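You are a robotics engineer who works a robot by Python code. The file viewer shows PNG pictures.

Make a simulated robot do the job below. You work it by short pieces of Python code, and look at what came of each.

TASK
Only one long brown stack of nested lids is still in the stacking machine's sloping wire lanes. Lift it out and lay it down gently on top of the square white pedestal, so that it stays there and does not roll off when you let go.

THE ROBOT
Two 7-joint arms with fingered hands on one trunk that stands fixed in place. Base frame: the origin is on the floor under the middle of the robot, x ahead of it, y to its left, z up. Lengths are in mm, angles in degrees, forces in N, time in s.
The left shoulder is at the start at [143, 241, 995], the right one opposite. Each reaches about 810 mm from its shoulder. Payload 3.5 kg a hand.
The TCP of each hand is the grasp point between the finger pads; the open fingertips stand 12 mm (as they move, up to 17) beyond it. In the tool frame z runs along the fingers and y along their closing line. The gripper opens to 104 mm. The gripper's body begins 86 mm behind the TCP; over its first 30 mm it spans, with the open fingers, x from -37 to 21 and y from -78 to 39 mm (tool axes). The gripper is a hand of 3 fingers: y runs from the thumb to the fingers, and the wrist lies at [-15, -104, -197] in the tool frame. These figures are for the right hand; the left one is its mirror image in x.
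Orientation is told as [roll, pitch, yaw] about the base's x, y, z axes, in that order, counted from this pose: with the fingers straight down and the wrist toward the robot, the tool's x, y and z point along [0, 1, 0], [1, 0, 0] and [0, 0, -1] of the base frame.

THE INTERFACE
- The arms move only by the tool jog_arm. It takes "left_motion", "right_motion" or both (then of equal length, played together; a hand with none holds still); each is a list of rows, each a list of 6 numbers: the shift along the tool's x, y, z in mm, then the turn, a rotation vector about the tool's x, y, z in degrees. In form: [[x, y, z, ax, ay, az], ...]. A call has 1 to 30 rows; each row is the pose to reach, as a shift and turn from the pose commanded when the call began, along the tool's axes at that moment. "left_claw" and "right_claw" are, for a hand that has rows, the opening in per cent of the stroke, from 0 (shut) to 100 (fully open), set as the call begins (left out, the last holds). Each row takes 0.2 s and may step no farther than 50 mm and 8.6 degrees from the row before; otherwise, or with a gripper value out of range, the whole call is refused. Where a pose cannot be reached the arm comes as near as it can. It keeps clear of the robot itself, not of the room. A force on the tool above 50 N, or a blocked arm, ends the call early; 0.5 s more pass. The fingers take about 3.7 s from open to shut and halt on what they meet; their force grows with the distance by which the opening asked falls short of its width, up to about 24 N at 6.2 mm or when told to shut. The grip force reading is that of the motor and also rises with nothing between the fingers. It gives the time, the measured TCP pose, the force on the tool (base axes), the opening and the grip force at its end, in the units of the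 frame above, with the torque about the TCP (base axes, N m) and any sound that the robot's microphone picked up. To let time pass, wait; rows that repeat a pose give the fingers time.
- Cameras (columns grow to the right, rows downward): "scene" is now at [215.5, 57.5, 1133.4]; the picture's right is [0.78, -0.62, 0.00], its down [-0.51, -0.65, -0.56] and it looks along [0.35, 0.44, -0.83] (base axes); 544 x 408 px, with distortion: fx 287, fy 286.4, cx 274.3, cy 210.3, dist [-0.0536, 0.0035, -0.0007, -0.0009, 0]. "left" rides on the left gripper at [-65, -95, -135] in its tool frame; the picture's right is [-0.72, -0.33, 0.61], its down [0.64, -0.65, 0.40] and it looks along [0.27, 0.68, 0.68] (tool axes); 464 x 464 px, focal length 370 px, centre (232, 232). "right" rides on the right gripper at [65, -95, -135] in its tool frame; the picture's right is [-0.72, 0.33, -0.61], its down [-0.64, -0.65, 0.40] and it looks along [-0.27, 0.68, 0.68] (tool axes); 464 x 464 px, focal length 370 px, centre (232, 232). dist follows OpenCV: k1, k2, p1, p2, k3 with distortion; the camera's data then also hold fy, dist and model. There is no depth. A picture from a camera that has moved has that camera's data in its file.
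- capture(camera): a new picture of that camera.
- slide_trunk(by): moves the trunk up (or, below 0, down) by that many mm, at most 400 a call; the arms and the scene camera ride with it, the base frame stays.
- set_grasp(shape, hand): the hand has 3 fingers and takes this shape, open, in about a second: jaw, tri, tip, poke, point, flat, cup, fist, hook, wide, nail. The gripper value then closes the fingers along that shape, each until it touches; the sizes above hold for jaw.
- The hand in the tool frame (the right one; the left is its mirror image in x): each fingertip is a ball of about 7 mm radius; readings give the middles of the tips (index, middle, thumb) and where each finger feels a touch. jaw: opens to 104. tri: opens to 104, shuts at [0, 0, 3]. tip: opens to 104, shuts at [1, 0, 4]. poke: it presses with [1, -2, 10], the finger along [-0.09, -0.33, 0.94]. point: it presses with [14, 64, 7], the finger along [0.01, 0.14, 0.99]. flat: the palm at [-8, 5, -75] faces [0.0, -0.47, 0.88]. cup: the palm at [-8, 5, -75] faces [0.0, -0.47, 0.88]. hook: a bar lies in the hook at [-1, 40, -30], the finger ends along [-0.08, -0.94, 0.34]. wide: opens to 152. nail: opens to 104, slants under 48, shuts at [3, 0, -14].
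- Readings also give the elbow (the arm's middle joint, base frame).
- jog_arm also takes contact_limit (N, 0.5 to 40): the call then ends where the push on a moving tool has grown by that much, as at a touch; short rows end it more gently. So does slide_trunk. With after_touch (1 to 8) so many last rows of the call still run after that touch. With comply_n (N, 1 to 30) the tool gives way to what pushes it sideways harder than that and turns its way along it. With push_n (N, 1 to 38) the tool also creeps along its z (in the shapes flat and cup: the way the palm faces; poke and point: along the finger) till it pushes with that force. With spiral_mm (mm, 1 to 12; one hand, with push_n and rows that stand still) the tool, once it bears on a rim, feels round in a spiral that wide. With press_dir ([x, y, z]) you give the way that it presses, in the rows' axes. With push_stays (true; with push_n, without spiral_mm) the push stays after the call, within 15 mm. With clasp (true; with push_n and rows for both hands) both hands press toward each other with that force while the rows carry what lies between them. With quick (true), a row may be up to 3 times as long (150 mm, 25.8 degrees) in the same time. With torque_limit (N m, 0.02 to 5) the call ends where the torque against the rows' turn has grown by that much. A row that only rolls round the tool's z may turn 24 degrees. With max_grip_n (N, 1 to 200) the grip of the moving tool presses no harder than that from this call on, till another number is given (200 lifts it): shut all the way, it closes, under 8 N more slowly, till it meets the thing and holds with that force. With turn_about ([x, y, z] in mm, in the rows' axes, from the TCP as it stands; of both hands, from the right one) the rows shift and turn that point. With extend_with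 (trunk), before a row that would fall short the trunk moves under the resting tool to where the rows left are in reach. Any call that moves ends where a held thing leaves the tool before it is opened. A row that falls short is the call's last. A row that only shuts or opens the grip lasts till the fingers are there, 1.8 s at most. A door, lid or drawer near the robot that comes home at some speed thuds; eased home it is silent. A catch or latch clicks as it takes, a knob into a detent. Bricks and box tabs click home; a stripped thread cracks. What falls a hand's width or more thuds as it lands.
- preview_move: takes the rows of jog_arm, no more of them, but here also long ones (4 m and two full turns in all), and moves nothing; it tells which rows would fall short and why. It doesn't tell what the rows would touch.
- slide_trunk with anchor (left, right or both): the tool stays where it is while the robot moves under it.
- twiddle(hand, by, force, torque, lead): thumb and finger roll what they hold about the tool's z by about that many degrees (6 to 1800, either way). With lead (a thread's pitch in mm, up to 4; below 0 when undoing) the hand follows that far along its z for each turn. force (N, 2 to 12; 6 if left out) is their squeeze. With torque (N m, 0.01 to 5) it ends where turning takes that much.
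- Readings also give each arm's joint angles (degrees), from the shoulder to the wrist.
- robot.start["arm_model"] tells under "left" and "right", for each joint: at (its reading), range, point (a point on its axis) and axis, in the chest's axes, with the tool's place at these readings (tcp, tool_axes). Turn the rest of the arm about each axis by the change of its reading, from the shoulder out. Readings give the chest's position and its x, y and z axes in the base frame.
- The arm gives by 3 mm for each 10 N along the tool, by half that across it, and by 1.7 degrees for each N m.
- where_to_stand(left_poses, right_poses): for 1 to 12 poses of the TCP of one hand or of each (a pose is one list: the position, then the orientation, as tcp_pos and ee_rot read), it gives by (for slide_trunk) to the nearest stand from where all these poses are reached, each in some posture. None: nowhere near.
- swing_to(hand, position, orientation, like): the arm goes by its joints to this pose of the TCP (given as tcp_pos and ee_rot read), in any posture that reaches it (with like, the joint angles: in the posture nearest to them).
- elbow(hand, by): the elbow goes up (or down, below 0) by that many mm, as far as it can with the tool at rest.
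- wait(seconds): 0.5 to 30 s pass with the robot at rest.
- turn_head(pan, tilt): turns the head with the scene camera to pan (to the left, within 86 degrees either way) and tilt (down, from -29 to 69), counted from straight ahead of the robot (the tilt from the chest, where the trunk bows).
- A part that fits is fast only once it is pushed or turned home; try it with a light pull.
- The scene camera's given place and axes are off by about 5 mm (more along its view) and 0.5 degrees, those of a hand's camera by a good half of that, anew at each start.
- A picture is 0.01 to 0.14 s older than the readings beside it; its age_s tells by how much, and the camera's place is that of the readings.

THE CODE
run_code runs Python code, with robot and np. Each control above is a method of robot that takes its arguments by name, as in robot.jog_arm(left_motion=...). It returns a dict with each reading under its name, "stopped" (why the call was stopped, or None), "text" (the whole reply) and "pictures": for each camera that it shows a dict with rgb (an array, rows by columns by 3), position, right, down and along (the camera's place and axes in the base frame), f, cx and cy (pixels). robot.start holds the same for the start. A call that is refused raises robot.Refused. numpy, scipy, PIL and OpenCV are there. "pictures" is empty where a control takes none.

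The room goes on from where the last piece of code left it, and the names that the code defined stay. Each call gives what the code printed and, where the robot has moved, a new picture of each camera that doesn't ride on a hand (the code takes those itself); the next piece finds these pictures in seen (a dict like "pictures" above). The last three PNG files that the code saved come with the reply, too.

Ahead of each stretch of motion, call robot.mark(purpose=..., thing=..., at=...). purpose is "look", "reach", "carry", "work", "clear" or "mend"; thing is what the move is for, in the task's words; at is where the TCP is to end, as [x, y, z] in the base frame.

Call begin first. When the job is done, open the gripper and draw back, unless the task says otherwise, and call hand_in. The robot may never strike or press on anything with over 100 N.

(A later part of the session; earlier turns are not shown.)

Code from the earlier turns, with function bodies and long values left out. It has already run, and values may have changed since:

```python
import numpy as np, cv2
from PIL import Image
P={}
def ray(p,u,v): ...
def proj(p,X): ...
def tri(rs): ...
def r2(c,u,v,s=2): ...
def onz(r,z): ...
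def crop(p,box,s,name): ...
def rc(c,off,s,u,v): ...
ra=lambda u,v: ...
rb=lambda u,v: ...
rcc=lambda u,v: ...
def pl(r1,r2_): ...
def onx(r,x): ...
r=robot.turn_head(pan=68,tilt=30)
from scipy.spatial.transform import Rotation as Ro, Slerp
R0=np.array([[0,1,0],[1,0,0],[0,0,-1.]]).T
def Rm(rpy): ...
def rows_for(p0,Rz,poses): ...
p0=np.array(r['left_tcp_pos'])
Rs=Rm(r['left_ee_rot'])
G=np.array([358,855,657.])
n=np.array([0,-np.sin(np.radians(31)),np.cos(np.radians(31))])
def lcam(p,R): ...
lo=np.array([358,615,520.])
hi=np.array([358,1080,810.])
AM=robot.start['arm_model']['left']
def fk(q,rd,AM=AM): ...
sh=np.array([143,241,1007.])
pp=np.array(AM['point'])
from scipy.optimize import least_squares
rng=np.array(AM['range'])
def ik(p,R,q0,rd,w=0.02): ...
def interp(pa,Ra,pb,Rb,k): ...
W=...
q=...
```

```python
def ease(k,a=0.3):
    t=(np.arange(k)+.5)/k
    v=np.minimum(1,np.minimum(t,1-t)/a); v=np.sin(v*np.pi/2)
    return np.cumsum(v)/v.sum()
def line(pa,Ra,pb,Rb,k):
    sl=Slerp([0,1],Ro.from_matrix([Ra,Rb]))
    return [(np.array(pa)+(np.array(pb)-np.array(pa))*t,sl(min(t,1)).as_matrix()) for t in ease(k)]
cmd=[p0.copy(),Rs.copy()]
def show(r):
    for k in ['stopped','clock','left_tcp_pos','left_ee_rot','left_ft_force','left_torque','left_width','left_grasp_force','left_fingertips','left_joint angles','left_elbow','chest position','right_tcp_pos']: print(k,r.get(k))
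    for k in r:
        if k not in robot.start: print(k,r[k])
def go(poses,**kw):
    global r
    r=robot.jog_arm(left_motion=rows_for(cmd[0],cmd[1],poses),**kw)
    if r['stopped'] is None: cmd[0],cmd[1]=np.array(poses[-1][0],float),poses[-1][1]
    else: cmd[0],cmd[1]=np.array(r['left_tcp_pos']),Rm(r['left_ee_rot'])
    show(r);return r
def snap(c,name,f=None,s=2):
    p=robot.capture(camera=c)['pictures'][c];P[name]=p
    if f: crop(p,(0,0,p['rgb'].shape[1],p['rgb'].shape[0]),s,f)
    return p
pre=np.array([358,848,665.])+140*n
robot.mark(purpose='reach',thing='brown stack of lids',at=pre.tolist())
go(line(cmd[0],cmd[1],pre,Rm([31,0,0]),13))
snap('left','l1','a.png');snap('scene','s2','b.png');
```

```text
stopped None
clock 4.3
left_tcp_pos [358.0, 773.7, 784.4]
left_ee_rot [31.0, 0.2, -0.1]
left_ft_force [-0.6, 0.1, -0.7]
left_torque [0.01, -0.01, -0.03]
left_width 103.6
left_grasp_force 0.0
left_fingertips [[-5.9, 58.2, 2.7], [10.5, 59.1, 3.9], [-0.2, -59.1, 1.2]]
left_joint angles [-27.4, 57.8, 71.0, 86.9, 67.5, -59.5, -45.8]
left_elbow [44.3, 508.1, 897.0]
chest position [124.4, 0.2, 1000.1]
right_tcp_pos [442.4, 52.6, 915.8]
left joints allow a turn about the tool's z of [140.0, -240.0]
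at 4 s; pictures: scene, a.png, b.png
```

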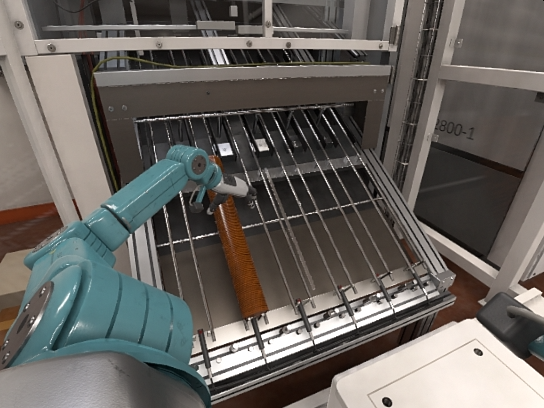

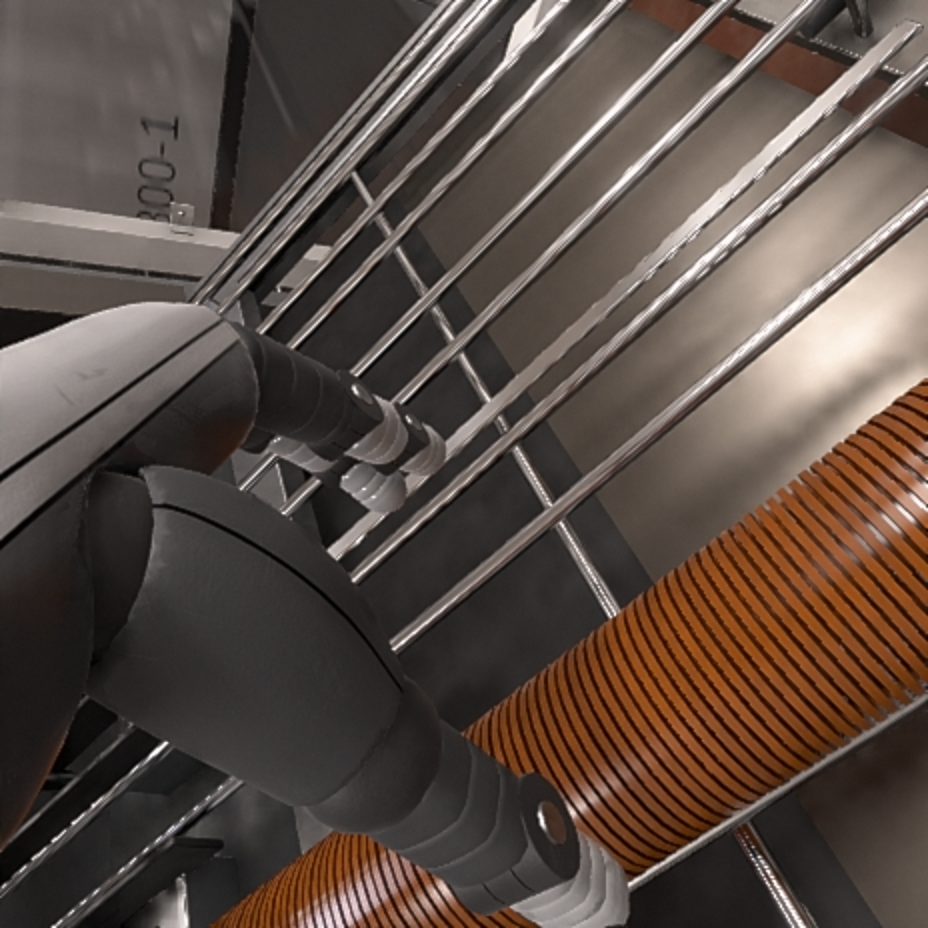

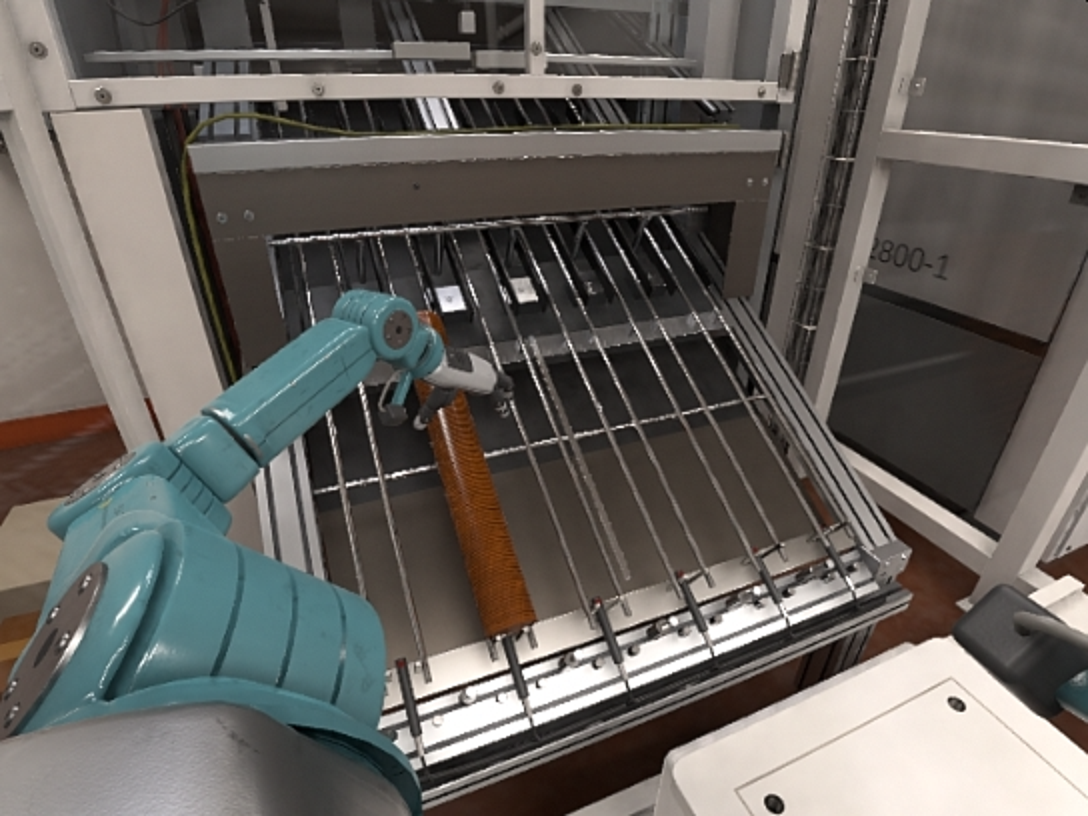

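```python
def px(off,s): return lambda u,v:(off[0]+(u+.5)/s-.5,off[1]+(v+.5)/s-.5)
x2=px((0,0),2);a0=px((120,120),6);b0=px((220,260),5);c0=px((40,0),6);a1=px((180,260),6);b1=px((160,130),6);cr=px((0,50),3)
WO=[]
def addw(c,f,d):
    for k,l in d.items():
        for uv in l: WO.append((c,k,f(*uv)))
addw('l1',x2,{(0,-1):[(640,883),(780,795),(920,703)],(1,-1):[(395,646),(552,515),(925,203)],(1,1):[(355,577),(512,438),(925,68)],(2,-1):[(402,399),(455,347),(805,12)],(2,1):[(357,372),(430,299),(725,3)],(3,-1):[(297,342),(392,240),(618,3)],(3,1):[(262,329),(375,208),(560,8)]})
addw('s1',a1,{(-1,1):[(95,5),(207,485)],(0,-1):[(404,418)],(0,1):[(523,382)],(1,-1):[(590,5),(703,322)],(1,1):[(700,5),(806,286)],(2,-1):[(868,5),(962,232)],(2,1):[(968,5),(1056,200)]})
addw('s1',b1,{(-1,-1):[(8,340),(63,680),(108,895)],(-1,1):[(76,150),(183,652)],(0,-1):[(195,10),(235,165)],(0,1):[(298,45),(327,145)],(1,-1):[(457,90),(625,560)],(1,1):[(655,375),(722,538)],(2,-1):[(738,220),(862,510)],(2,1):[(836,250),(950,495)],(3,-1):[(845,5),(1072,462)],(3,1):[(920,5),(1152,445)]})
addw('scene',c0,{(-1,-1):[(3,410),(210,752)],(-1,1):[(5,150),(338,700)],(1,-1):[(685,280),(822,503),(1075,895)],(1,1):[(700,100),(925,460)],(2,-1):[(830,10),(1080,402)],(2,1):[(940,10),(1172,372)]})
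addw('scene',a0,{(-1,-1):[(105,620)],(-1,1):[(225,548)],(0,-1):[(403,447)],(0,1):[(510,388)],(1,-1):[(668,298)],(1,1):[(768,248)],(2,1):[(993,124)]})
addw('left',b0,{(0,1):[(607,912)],(1,-1):[(455,620)],(1,1):[(375,462),(110,572)],(2,-1):[(268,252),(3,358)],(2,1):[(213,140),(3,214)]})
addw('left',x2,{(1,-1):[(250,924)],(2,-1):[(15,832)],(2,1):[(60,755)]})
SO=[('l1',x2(*u)) for u in [(215,925),(335,833),(465,730),(620,612),(925,380),(640,873),(780,785),(920,692)]]+[('s1',b1(*u)) for u in [(245,200),(420,895),(367,190),(592,895)]]+[('s1',a1(*u)) for u in [(372,340),(527,300)]]+[('scene',c0(*u)) for u in [(210,90),(358,45),(525,625),(680,560),(700,895),(893,895)]]+[('scene',a0(*u)) for u in [(358,392),(497,318)]]+[('left',b0(503,898))]
PT=[[('scene',a0(*a)),('left',b0(*b)),('s1',a1(*c))] for a,b,c in [((640,381),(620,675),(655,402)),((705,393),(575,594),(718,428)),((800,338),(490,441),(823,386)),((668,228),(313,608),(711,241)),((510,388),(607,912),(523,382)),((768,248),(375,462),(806,286)),((515,530),(820,970),(491,535)),((765,385),(558,513),(777,430)),((993,124),(213,140),(1056,200))]]
PT.append([('scene',a0(750,145)),('left',b0(215,462)),('s1',a1(806,177)),('l1',x2(914,26))])
PT.append([('s1',x2(765,397)),('l1',x2(355,174)),('scene',x2(604,73))])
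PT.append([('s1',x2(866,274)),('l1',x2(182,216))])
BO=[('scene',(1,1),x2(783,336)),('scene',(-1,1),x2(638,442)),('scene',(1,-1),x2(965,472)),('scene',(-1,-1),x2(827,623)),('right',(1,1),cr(220,190)),('right',(1,-1),cr(598,516)),('right',(-1,-1),cr(353,916)),('left',(1,1),x2(710,243)),('s1',(1,1),x2(956,703)),('s1',(-1,1),x2(773,803))]
GO=[('scene',(1,1),x2(782,316)),('scene',(-1,1),a0(1095,598)),('scene',(1,-1),x2(999,475)),('scene',(-1,-1),x2(835,664)),('right',(1,1),cr(209,131)),('right',(1,-1),cr(648,517)),('right',(-1,-1),cr(372,1008)),('left',(1,1),x2(671,250)),('s1',(1,1),x2(952,678)),('s1',(-1,1),a1(1124,810))]
def cam(c,e):
    p=dict(P[c]);M=np.array([p['right'],p['down'],p['along']]).T
    M2=M@Ro.from_rotvec(e[3:],degrees=True).as_matrix()
    p['position']=p['position']+M@e[:3];p['right'],p['down'],p['along']=M2.T;return p
def unpack(x):
    E={'s':x[0:6],'l':x[6:12],'r':x[12:18]}
    C={c:cam(c,E[c[0]]) for c in P}
    x0,z0,th,ps,pit,w,h,rad=x[18:26]
    F=Ro.from_euler('xz',[th,ps],degrees=True).as_matrix();O=np.array([x0,860,z0])
    return C,F,O,pit,w,h,rad
def ldist(ry,A,d):
    o,v=ry;m=np.cross(v,d);m/=np.linalg.norm(m)
    t=np.linalg.lstsq(np.array([v,-d]).T,A-o,rcond=None)[0][0]
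    return (A-o)@m,t
def res(x):
    C,F,O,pit,w,h,rad=unpack(x);o=[]
    o+=list(x[0:6]/[4,4,7,.4,.4,.4])+list(x[6:12]/[2.2,2.2,4,.25,.25,.25])+list(x[12:18]/[2.2,2.2,4,.25,.25,.25])
    for c,(k,s),uv in WO:
        d,t=ldist(ray(C[c],*uv),O+F[:,0]*(k*pit+s*w/2),F[:,1]);o.append(d/t*C[c]['f']/.6)
    for c,uv in SO:
        d,t=ldist(ray(C[c],*uv),O+F[:,2]*h,F[:,1]);o.append((abs(d)-rad)/t*C[c]['f']/.7)
    for l in PT:
        X,_=tri([ray(C[c],*uv) for c,uv in l])
        for c,uv in l:o+=list((proj(C[c],X)[0]-uv)/.7)
    cx,cy,cz,a,g,yw=x[26:32];Y=Ro.from_euler('z',yw,degrees=True).as_matrix()
    for LL,aa in ((BO,a),(GO,g)):
        for c,(i,j),uv in LL:o+=list((proj(C[c],np.array([cx,cy,cz])+Y@[i*aa,j*aa,0])[0]-uv)/.5)
    return np.array(o)
x=np.r_[np.zeros(18),358,640,31,0,153,55,28,36,635,135,590,128,150,0]
S=least_squares(res,x,loss='soft_l1');x=S.x
np.set_printoptions(precision=2,suppress=True)
print(x[:18].reshape(3,6),x[18:26],x[26:]);print('sd',np.sqrt(np.diag(np.linalg.inv(S.jac.T@S.jac)))[18:]);print(np.sqrt(np.mean(S.fun**2)),np.abs(S.fun).max())
C,F,O,pit,w,h,rad=unpack(x);A=O+F[:,2]*h
def hit(c,uv):
    o,v=ray(C[c],*uv);o=F.T@(o-A);v=F.T@v
    a=v[0]**2+v[2]**2;b=o[0]*v[0]+o[2]*v[2];cc=o[0]**2+o[2]**2-rad**2
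    t=(-b-np.sqrt(max(b*b-a*cc,0)))/a;return o+t*v
print('top',hit('s1',b1(303,152)),hit('scene',c0(262,24)))
print('low',hit('s1',a1(450,322)),hit('scene',a0(425,343)),hit('left',b0(505,898)),hit('left',b0(565,1005)))
print(A,F)
```

```text
[[ 2.38  0.94  0.79  0.55 -0.06  0.02]
 [ 3.17 -1.56  1.95 -0.07 -0.09  0.02]
 [-1.74 -1.31 -8.11  0.13 -0.41  0.08]] [358.09 664.64  30.98   0.23 149.49  58.2   33.77  34.87] [635.48 136.48 598.86 128.14 153.9    0.13]
sd [2.72 3.76 0.22 0.14 0.63 0.5  1.34 0.39 4.3  2.25 4.44 1.02 1.2  0.13]
0.7356320972186394 3.1969546440349825
top [ -0.69 256.3   34.86] [ -2.07 254.42  34.81]
low [  -8.47 -286.65   33.83] [  -6.21 -287.73   34.31] [  34.61 -282.81    7.35] [   2.2  -281.29   34.8 ]
[358.16 842.61 693.6 ] [[ 1.   -0.    0.  ]
 [ 0.    0.86 -0.51]
 [ 0.    0.51  0.86]]
at 4 s; pictures: none, as the robot has not moved
```

```python
def res2(x):
    return np.r_[res(x),(np.hypot(x[23]/2,x[24])-x[25]-4)/.5*np.ones(4)]
S=least_squares(res2,x,loss='soft_l1');xb=S.x
print(xb[:18].reshape(3,6),xb[18:26],xb[26:],np.sqrt(np.mean(S.fun**2)))
C,F,O,pit,w,h,rad=unpack(xb);A=O+F[:,2]*h
tp=[hit('s1',b1(303,152)),hit('scene',c0(262,24))];lw=[hit('s1',a1(450,322)),hit('scene',a0(425,343)),hit('left',b0(505,898)),hit('left',b0(565,1005))]
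print(tp,lw);s1=np.mean(tp,0)[1];s0=np.mean(lw,0)[1];M=A+F[:,1]*(s0+s1)/2;print(M,s1-s0)
def overlay(p,M,F,Ln,rad,name,s=2,box=None):
    im=np.array(Image.fromarray(p['rgb']).resize((p['rgb'].shape[1]*s,p['rgb'].shape[0]*s),Image.BICUBIC))
    an=np.linspace(0,2*np.pi,60)
    for t in np.linspace(-Ln/2,Ln/2,11):
        X=M+F[:,1]*t+rad*(np.outer(np.cos(an),F[:,0])+np.outer(np.sin(an),F[:,2]))
        if ((X-p['position'])@p['along']).min()<20: continue
        uv=(proj(p,X)+.5)*s-.5
        cv2.polylines(im,[(uv*16).astype(np.int32)],True,(0,255,0) if abs(t)>1 else (0,200,255),1,cv2.LINE_AA,4)
    im=Image.fromarray(im)
    if box: im=im.crop([b*s for b in box])
    im.save(name)
overlay(C['l1'],M,F,s1-s0,rad,'a.png',3,(100,150,464,464));overlay(C['scene'],M,F,s1-s0,rad,'b.png',5,(50,0,250,210));overlay(C['s1'],M,F,s1-s0,rad,'c.png',5,(150,140,350,340))
```

```text
[[ 2.33  1.22  0.98  0.42  0.09  0.1 ]
 [ 4.08 -1.1   2.16  0.1   0.03  0.02]
 [-1.17 -0.33 -7.48  0.01 -0.32  0.11]] [360.7  660.58  30.81  -0.   149.64  58.29  28.07  36.27] [635.37 133.88 598.14 128.13 153.89   0.02] 0.9451673229840839
[array([ -0.07, 261.84,  36.27]), array([ -1.8 , 259.83,  36.22])] [array([  -7.78, -286.13,   35.42]), array([  -5.48, -287.14,   35.85]), array([  34.83, -283.78,   10.11]), array([   2.38, -282.53,   36.19])]
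[360.7  835.29 678.53] 545.7299732626941
at 4 s; pictures: a.png, b.png, c.png
```

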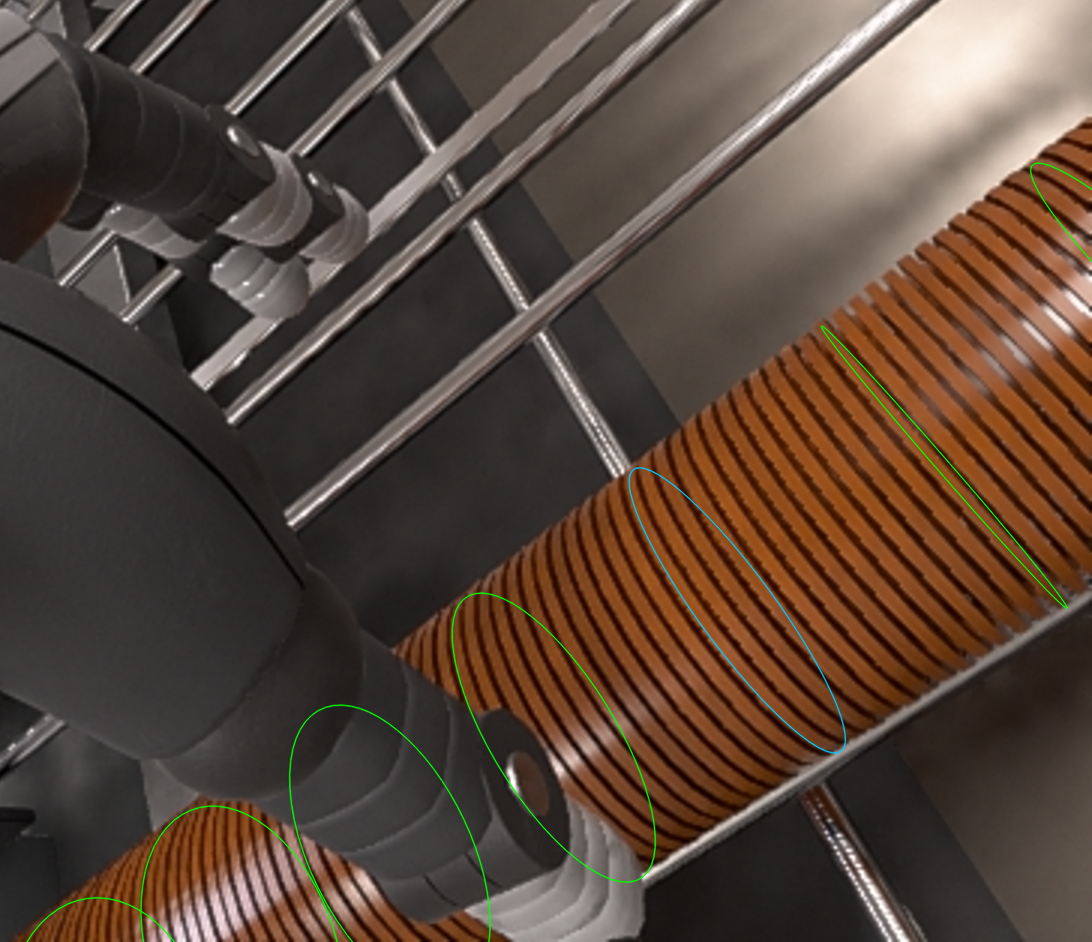

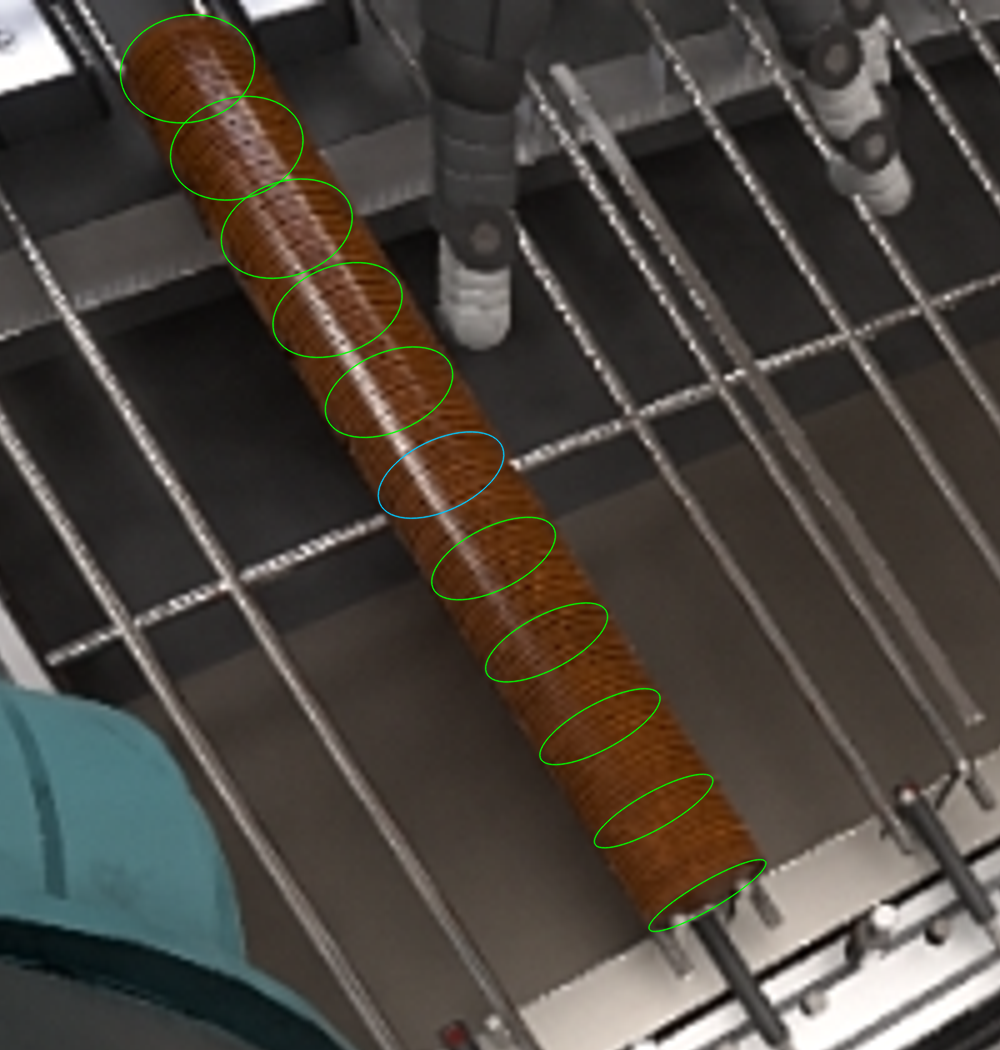

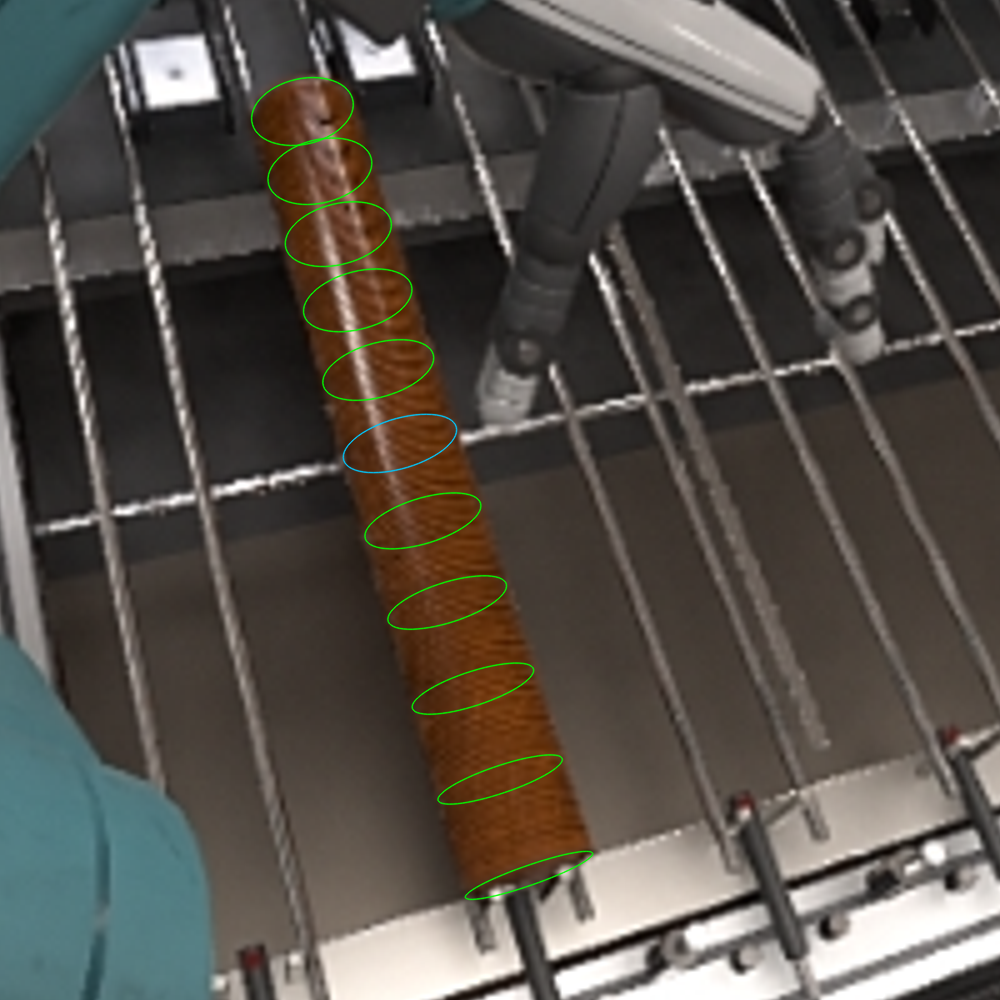

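```python
Rg=Rm([30.9,0,0]);n=-Rg[:,2];ax=Rg[:,0]
M=np.array([359.5,833,681.5]);G=M-6*n-1*ax
robot.mark(purpose='reach',thing='brown stack of lids',at=G.tolist())
go(line(cmd[0],cmd[1],G,Rg,9))
snap('left','l2','a.png');p=snap('scene','s3');crop(p,(150,140,350,340),5,'b.png')
overlay(cam('l2',(x[6:12]+xb[6:12])/2),M,F,544,35.6,'c.png',2)
```

```text
stopped None
clock 6.4
left_tcp_pos [361.1, 835.0, 676.1]
left_ee_rot [31.0, -0.1, -0.1]
left_ft_force [0.5, 0.7, -0.2]
left_torque [-0.03, 0.0, -0.01]
left_width 103.6
left_grasp_force 0.0
left_fingertips [[-5.9, 58.2, 2.7], [10.5, 59.1, 3.9], [-0.2, -59.1, 1.2]]
left_joint angles [-10.6, 62.1, 46.9, 57.1, 80.4, -42.9, -68.7]
left_elbow [97.1, 516.7, 878.9]
chest position [124.4, 0.2, 1000.1]
right_tcp_pos [442.4, 52.6, 915.8]
left joints allow a turn about the tool's z of [30.0, -160.0]
at 6 s; pictures: scene, a.png, b.png, c.png
```

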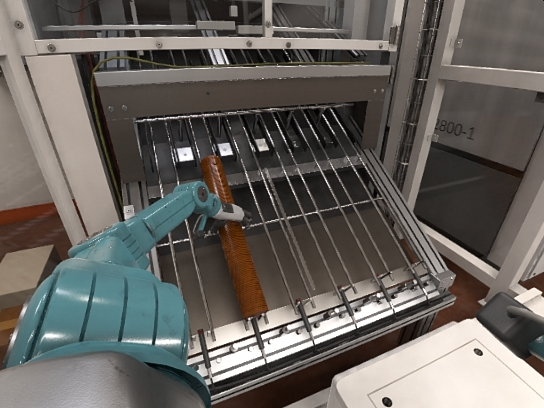

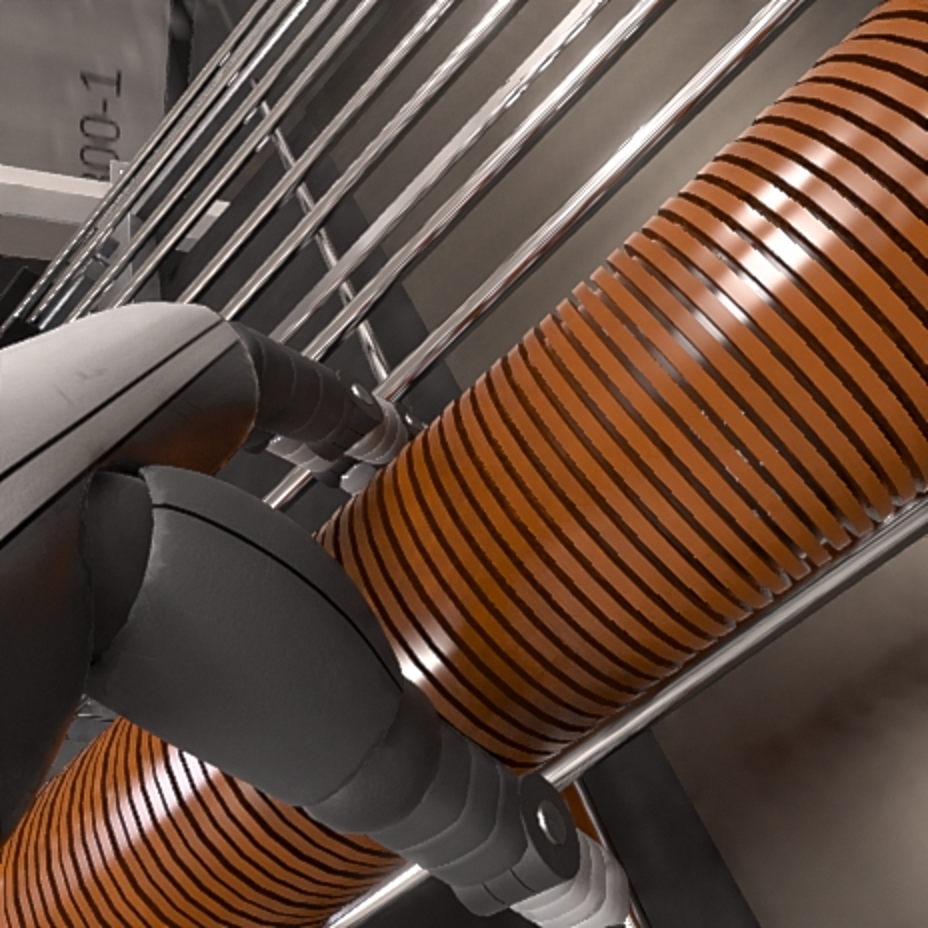

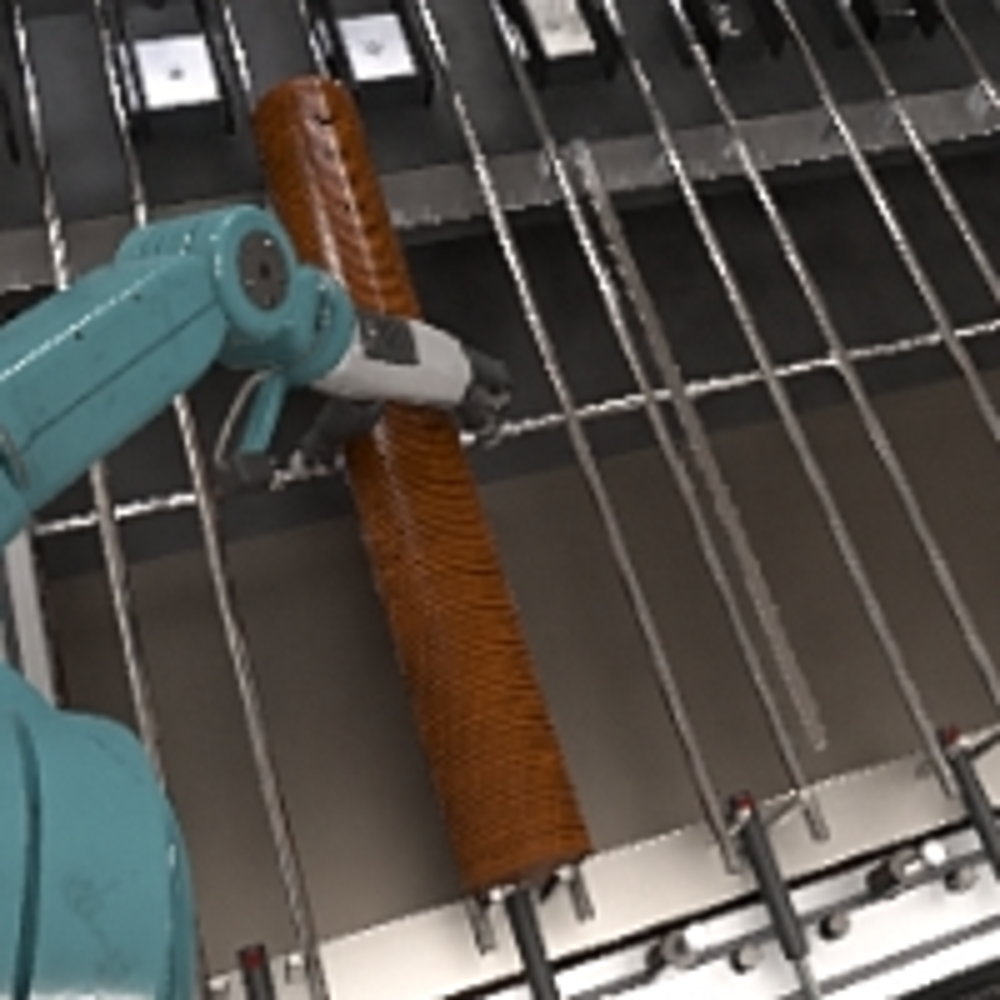

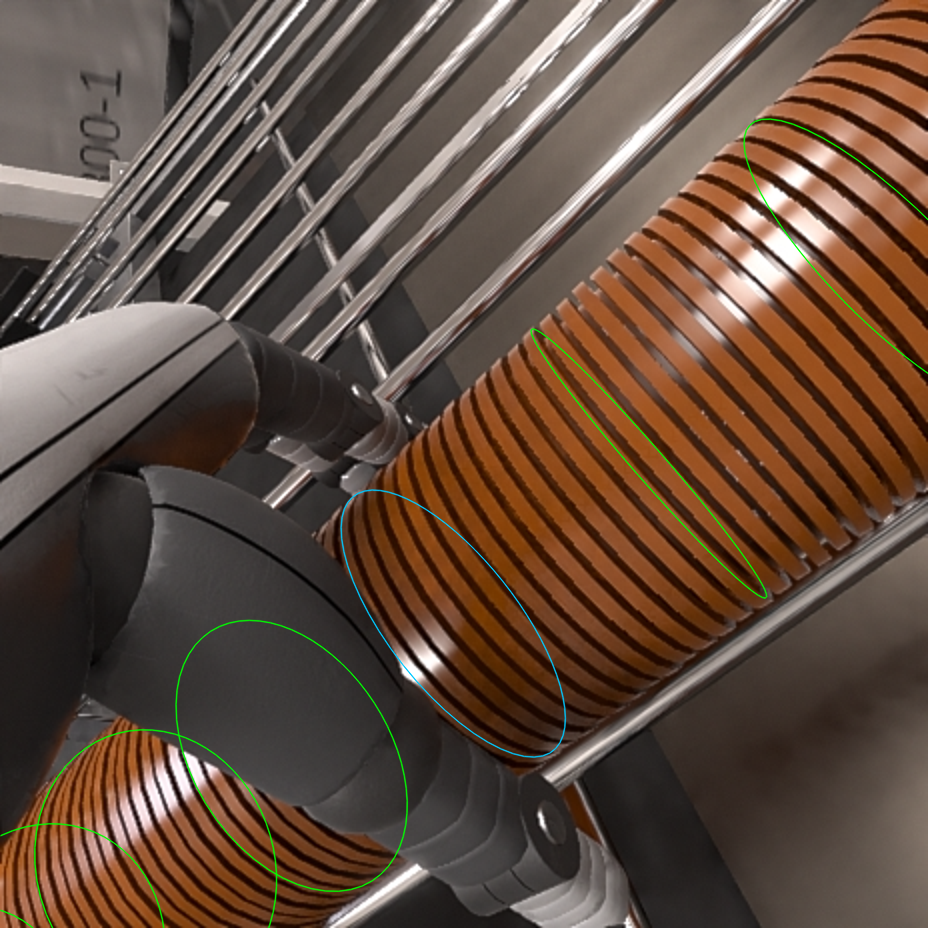

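```python
go([(G,Rg)]*3,left_claw=0)
print(r['text'])
snap('left','l3','a.png');
```

```text
stopped None
clock 8.6
left_tcp_pos [359.7, 835.4, 676.6]
left_ee_rot [31.0, 0.1, -0.1]
left_ft_force [1.0, 0.4, 0.0]
left_torque [-0.04, 0.08, -0.05]
left_width 62.6
left_grasp_force 23.7
left_fingertips [[-5.9, 42.4, 4.0], [11.3, 43.2, 4.4], [-0.5, -38.7, 3.1]]
left_joint angles [-10.6, 62.2, 46.8, 57.0, 80.4, -42.9, -68.6]
left_elbow [99.6, 516.5, 879.3]
chest position [124.5, 0.3, 1000.1]
right_tcp_pos [442.5, 52.7, 915.7]
left_mean force [0.59, 0.34, 0.05]
left_touch [[-6.1, 38.5, 2.7], [10.6, 37.4, 3.0], [0.0, -34.1, 1.9]]
right_mean force [-0.08, -0.03, -0.13]
left joints allow a turn about the tool's z of [30.0, -160.0]
clock: 8.6
left_tcp_pos: [359.7, 835.4, 676.6]
left_ee_rot: [31.0, 0.1, -0.1]
left_ft_force: [1.0, 0.4, 0.0]
left_mean force: [0.59, 0.34, 0.05]
left_torque: [-0.04, 0.08, -0.05]
left_width: 62.6
left_grasp_force: 23.7
left_shape: jaw
left_fingertips: [[-5.9, 42.4, 4.0], [11.3, 43.2, 4.4], [-0.5, -38.7, 3.1]]
left_touch: [[-6.1, 38.5, 2.7], [10.6, 37.4, 3.0], [0.0, -34.1, 1.9]]
left_joint angles: [-10.6, 62.2, 46.8, 57.0, 80.4, -42.9, -68.6]
left_elbow: [99.6, 516.5, 879.3]
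right_tcp_pos: [442.5, 52.7, 915.7]
right_ee_rot: [0.0, 0.0, 0.0]
right_ft_force: [0.2, -0.9, 0.2]
right_mean force: [-0.08, -0.03, -0.13]
right_torque: [0.01, -0.02, -0.01]
right_width: 103.6
right_grasp_force: 0.0
right_shape: jaw
right_fingertips: [[5.6, 57.1, 3.0], [-11.0, 59.1, 3.6], [-0.8, -58.1, 2.1]]
right_joint angles: [130.0, 2.8, -81.0, 115.3, -102.5, 104.4, -70.5]
right_elbow: [427.3, -226.3, 1103.0]
left joints allow a turn about the tool's z of: [30.0, -160.0]
trunk travel left (down, up): [-96.0, 658.0]
chest position: [124.5, 0.3, 1000.1]
chest axes: [[0.9384, -0.0001, -0.3456], [0.0, 1.0, -0.0002], [0.3456, 0.0002, 0.9384]]
head pan, tilt: [68.0, 30.0]
at 9 s; pictures: scene, a.png
```

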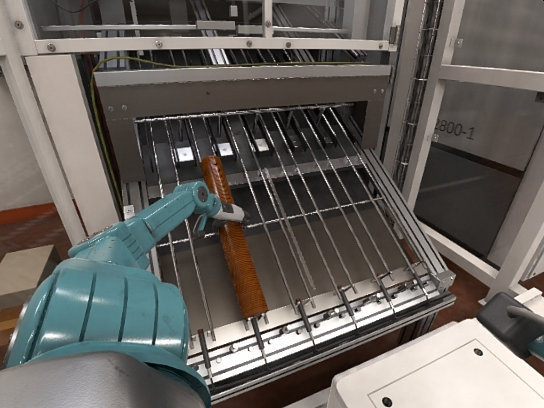

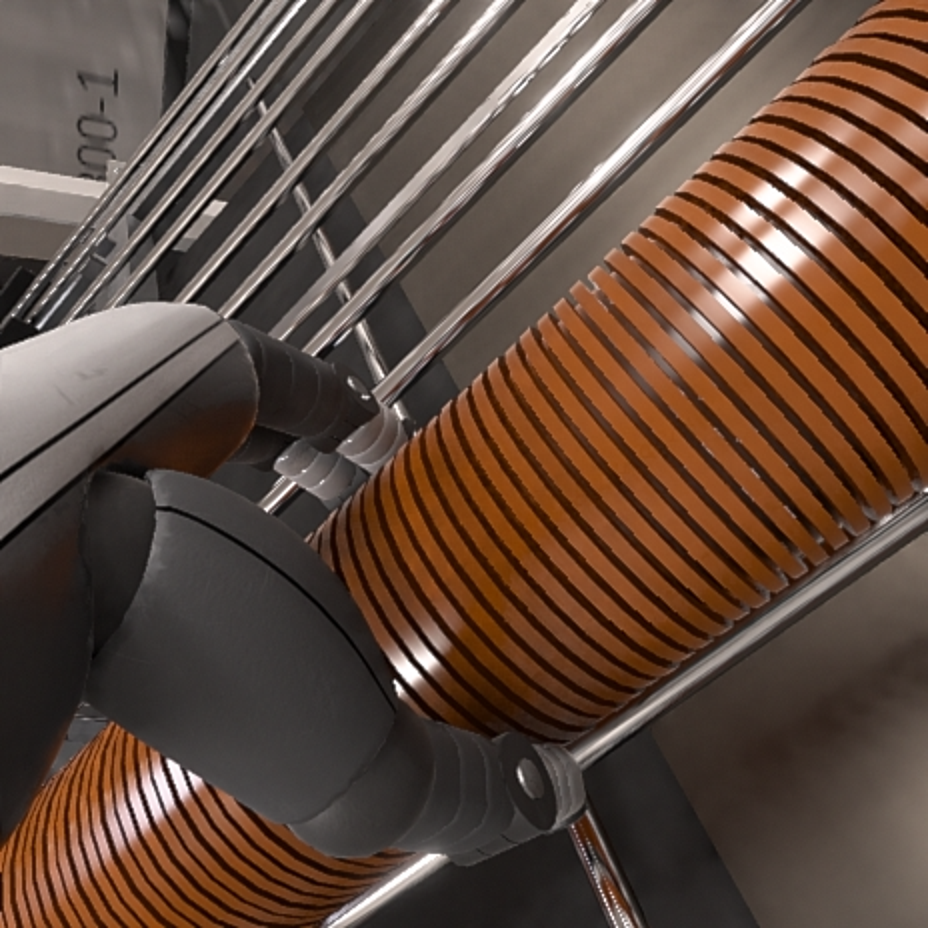

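```python
U=G+90*n+12*ax
robot.mark(purpose='carry',thing='brown stack of lids',at=U.tolist())
go(line(G,Rg,U,Rg,9))
snap('left','l4','a.png');snap('scene','s4','b.png');
```

```text
stopped None
clock 10.7
left_tcp_pos [359.9, 797.1, 759.5]
left_ee_rot [31.1, 0.0, -0.1]
left_ft_force [0.1, -0.3, -3.1]
left_torque [0.0, 0.02, 0.0]
left_width 62.7
left_grasp_force 24.1
left_fingertips [[-4.8, 40.4, 4.2], [11.3, 42.1, 3.7], [-1.3, -38.9, 2.9]]
left_joint angles [-25.5, 59.9, 66.3, 78.5, 70.7, -54.2, -51.2]
left_elbow [57.9, 514.8, 895.8]
chest position [125.0, -0.8, 1000.9]
right_tcp_pos [442.5, 52.9, 915.7]
left_touch [[-5.7, 37.0, 2.9], [11.0, 36.8, 3.3], [-0.3, -34.8, 0.9]]
left joints allow a turn about the tool's z of [70.0, -200.0]
at 11 s; pictures: scene, a.png, b.png
```

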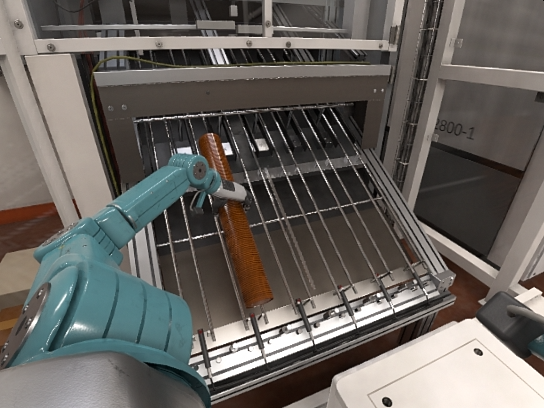

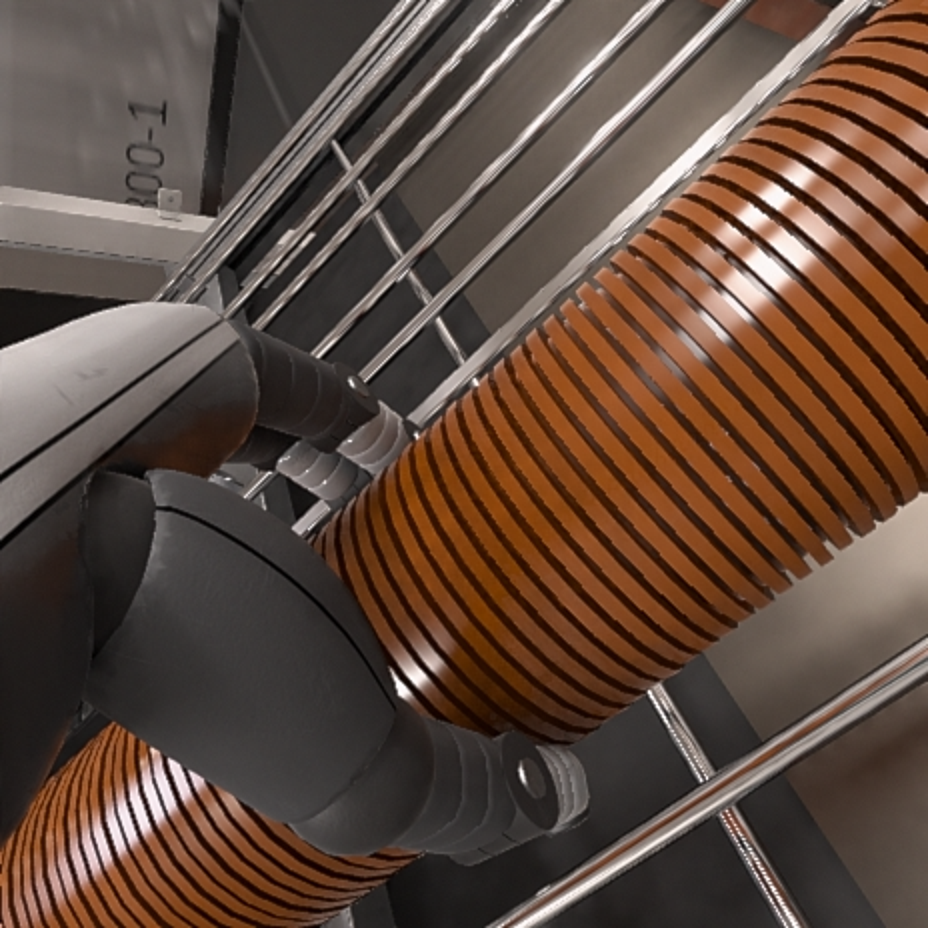

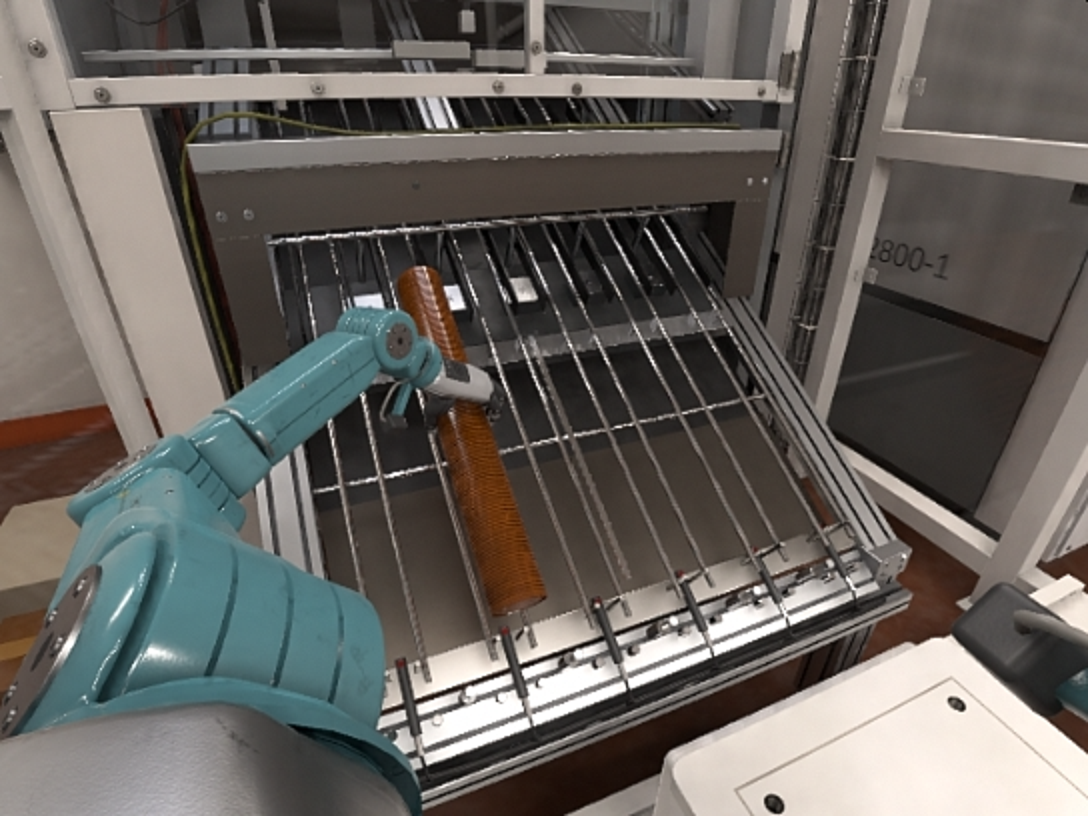

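```python
def path(c1,c2,end,yaw,k=24,y0=0.1,y1=1.0,r1=.6):
    tt=np.linspace(0,1,400)[:,None]
    B=(1-tt)**3*U+3*(1-tt)**2*tt*np.array(c1)+3*(1-tt)*tt**2*np.array(c2)+tt**3*np.array(end)
    s=np.r_[0,np.cumsum(np.linalg.norm(np.diff(B,axis=0),axis=1))];s/=s[-1]
    sm=lambda t:(lambda u:u*u*(3-2*u))(np.clip(t,0,1))
    o=[]
    for i,e in enumerate(ease(k)):
        t=(i+1)/k
        o.append((np.array([np.interp(e,s,B[:,j]) for j in range(3)]),Rm([30.9*(1-sm(t/r1)),0,yaw*sm((t-y0)/(y1-y0))])))
    return o
def clear(ps):
    m=1e9;mx=1e9
    for p,R in ps:
        for t in np.linspace(-273,273,12):
            X=p+R@[t,0,-5]
            if X[1]>520: m=min(m,(X-M)@n)
            if X[1]<380: m=min(m,X[2]-634);mx=min(mx,X[0])
    return round(m),round(mx)
end=[635,135,680]
np.set_printoptions(precision=0,suppress=True)
for c1,c2 in [([420,650,790],[600,300,740]),([500,700,780],[660,400,720]),([560,720,770],[700,450,690])]:
  for yaw in (-45,-60,-75,-90):
    ps=path(c1,c2,end,yaw)+[(np.array([635,135,620.]),Rm([0,0,yaw]))]
    q=np.array(r['left_joint angles']);em=0;Q=[]
    for p,R in ps:
        q,e=ik(p,R,q,r);em=max(e,em);Q.append(q)
    print(c1,yaw,clear(ps[:-1]),q,round(em),fk(q,r)[2][3],np.abs(np.diff(Q,axis=0)).max().round(),robot.preview_move(left_motion=rows_for(*cmd,ps))['text'].split('\n')[0][:110])
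```

```text
[420, 650, 790] -45 (51, 410) [-66. 147.  50.  89.  75. -15.  25.] 11 [409. 386. 993.] 12.0 every row is in reach
[420, 650, 790] -60 (51, 389) [-66. 147.  49.  84. 125. -16. -36.] 17 [409. 386. 993.] 9.0 every row is in reach
[420, 650, 790] -75 (51, 355) [-66. 147.  50.  80. 146. -25. -68.] 29 [409. 386. 993.] 11.0 every row is in reach
[420, 650, 790] -90 (51, 328) [-66. 147.  51.  78. 150. -35. -85.] 45 [409. 385. 993.] 10.0 every row is in reach
[500, 700, 780] -45 (51, 442) [-66. 147.  50.  89.  75. -15.  25.] 11 [409. 386. 993.] 12.0 every row is in reach
[500, 700, 780] -60 (51, 399) [-66. 147.  49.  84. 125. -16. -36.] 17 [409. 386. 993.] 8.0 every row is in reach
[500, 700, 780] -75 (51, 371) [-66. 147.  50.  80. 146. -25. -68.] 29 [409. 386. 993.] 11.0 every row is in reach
[500, 700, 780] -90 (51, 362) [-66. 147.  51.  78. 150. -35. -85.] 45 [409. 385. 993.] 12.0 every row is in reach
[560, 720, 770] -45 (51, 442) [-66. 147.  50.  89.  75. -15.  25.] 11 [409. 386. 993.] 20.0 every row is in reach
[560, 720, 770] -60 (51, 399) [-66. 147.  49.  84. 125. -16. -36.] 17 [409. 386. 993.] 11.0 every row is in reach
[560, 720, 770] -75 (51, 371) [-66. 147.  50.  80. 146. -25. -68.] 29 [409. 386. 993.] 13.0 every row is in reach
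[560, 720, 770] -90 (51, 362) [-66. 147.  51.  78. 150. -35. -85.] 45 [409. 385. 993.] 15.0 every row is in reach
at 11 s; pictures: scene
```

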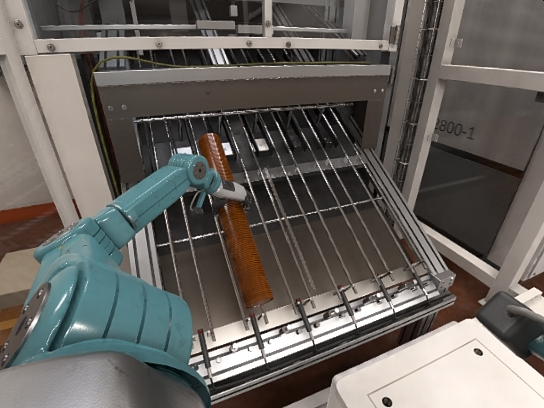

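```python
for c1,c2 in [([420,650,790],[600,300,740]),([500,700,780],[660,400,720]),([560,720,770],[700,450,690])]:
  for yaw in (-35,-45,-60,-90):
    ps=path(c1,c2,end,yaw)+[(np.array([635,135,z]),Rm([0,0,yaw])) for z in (640,620,600,570,540,510)]
    print(c1,yaw,robot.preview_move(left_motion=rows_for(*cmd,ps))['text'].split('\n')[0][:200])
# self-motion at the placing pose
for yaw in (-45,-60):
  for q1 in (-60,0,20,40,60,80,100):
    q0=np.array([q1,30,-40,80,80,-30,0.])
    def f(v):
        q=np.r_[q1,v];a,b,_=fk(q,r)
        return np.r_[a-[635,135,629],5*Ro.from_matrix(b@Rm([0,0,yaw]).T).as_rotvec(degrees=True)]
    s=least_squares(f,q0[1:],bounds=(rng[1:,0],rng[1:,1]));q=np.r_[q1,s.x];print(yaw,q,round(np.linalg.norm(s.fun)),fk(q,r)[2][3])
```

```text
[420, 650, 790] -35 every row is in reach
[420, 650, 790] -45 every row is in reach
[420, 650, 790] -60 every row is in reach
[420, 650, 790] -90 every row is in reach
[500, 700, 780] -35 every row is in reach
[500, 700, 780] -45 every row is in reach
[500, 700, 780] -60 every row is in reach
[500, 700, 780] -90 every row is in reach
[560, 720, 770] -35 every row is in reach
[560, 720, 770] -45 every row is in reach
[560, 720, 770] -60 every row is in reach
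[560, 720, 770] -90 every row is in reach
-45 [-60. 147.  44.  93.  72. -12.  32.] 23 [ 407.  387. 1018.]
-45 [  0. -23.  -2. 127.   8. -62. -57.] 189 [ 75. 121. 724.]
-45 [ 20.  -7.   0. 114.  18. -73. -44.] 112 [171. 200. 695.]
-45 [ 40.  -4.   0.  96.  21. -84. -40.] 30 [272. 219. 720.]
-45 [ 60.  28. -43.  87.  52. -64. -10.] 0 [335. 366. 796.]
-45 [ 80.  38. -77.  87.  65. -46.   3.] 0 [367. 404. 872.]
-45 [ 100.   38. -107.   87.   74.  -30.   13.] 0 [394. 403. 940.]
-60 [-60. 147.  43.  88. 132. -13. -39.] 28 [ 407.  388. 1018.]
-60 [  0. -23.  -1. 128.  13. -68. -71.] 209 [ 75. 121. 724.]
-60 [ 20.  -3.   0. 113.  28. -77. -55.] 131 [171. 226. 692.]
-60 [ 40.  -1.   0.  95.  30. -87. -53.] 48 [273. 234. 720.]
-60 [ 60.  24. -36.  80.  60. -70. -34.] 0 [342. 346. 791.]
-60 [ 80.  36. -74.  80.  81. -49. -25.] 0 [372. 395. 870.]
-60 [ 100.   36. -106.   80.  102.  -31.  -26.] 0 [398. 395. 940.]
at 11 s; pictures: scene
```

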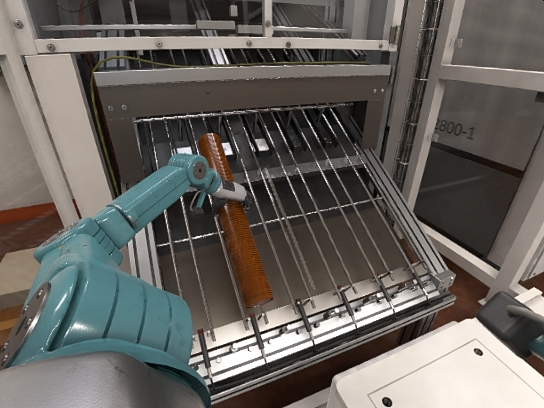

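```python
np.set_printoptions(precision=1,suppress=True)
YAW=-54;end=[634,136,668]
ps=path([500,700,785],[650,330,750],end,YAW,k=26)
print(clear(ps),robot.preview_move(left_motion=rows_for(*cmd,ps+[(np.array([634,136,540.]),Rm([0,0,YAW]))]))['text'])
robot.mark(purpose='carry',thing='brown stack of lids to the white pedestal',at=end)
robot.turn_head(pan=45,tilt=55)
go(ps)
snap('left','l5','a.png');snap('scene','s5','b.png');snap('right','r5','c.png');
```

```text
(39, 413) every row is in reach
left fingertips at the last pose, as now bent (base frame): [[654.0, 99.0, 536.0], [669.0, 108.0, 536.0], [611.0, 167.0, 537.0]]
stopped None
clock 17.7
left_tcp_pos [635.4, 135.5, 667.9]
left_ee_rot [0.0, 0.1, -54.0]
left_ft_force [-0.1, 0.5, -3.5]
left_torque [0.03, -0.02, 0.01]
left_width 62.2
left_grasp_force 24.2
left_fingertips [[-6.3, 42.7, 3.2], [10.8, 41.3, 3.6], [-0.9, -39.1, 2.5]]
left_joint angles [-62.2, 146.6, 52.6, 86.8, 108.7, -21.0, -13.0]
left_elbow [408.8, 390.6, 1010.5]
chest position [125.3, -1.1, 1000.5]
right_tcp_pos [442.6, 52.5, 915.8]
left_touch [[-6.0, 38.3, 3.8], [10.8, 37.9, 2.5], [-1.1, -35.0, 2.0]]
left joints allow a turn about the tool's z of [0.0, 0.0]
at 18 s; pictures: scene, a.png, b.png, c.png
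```

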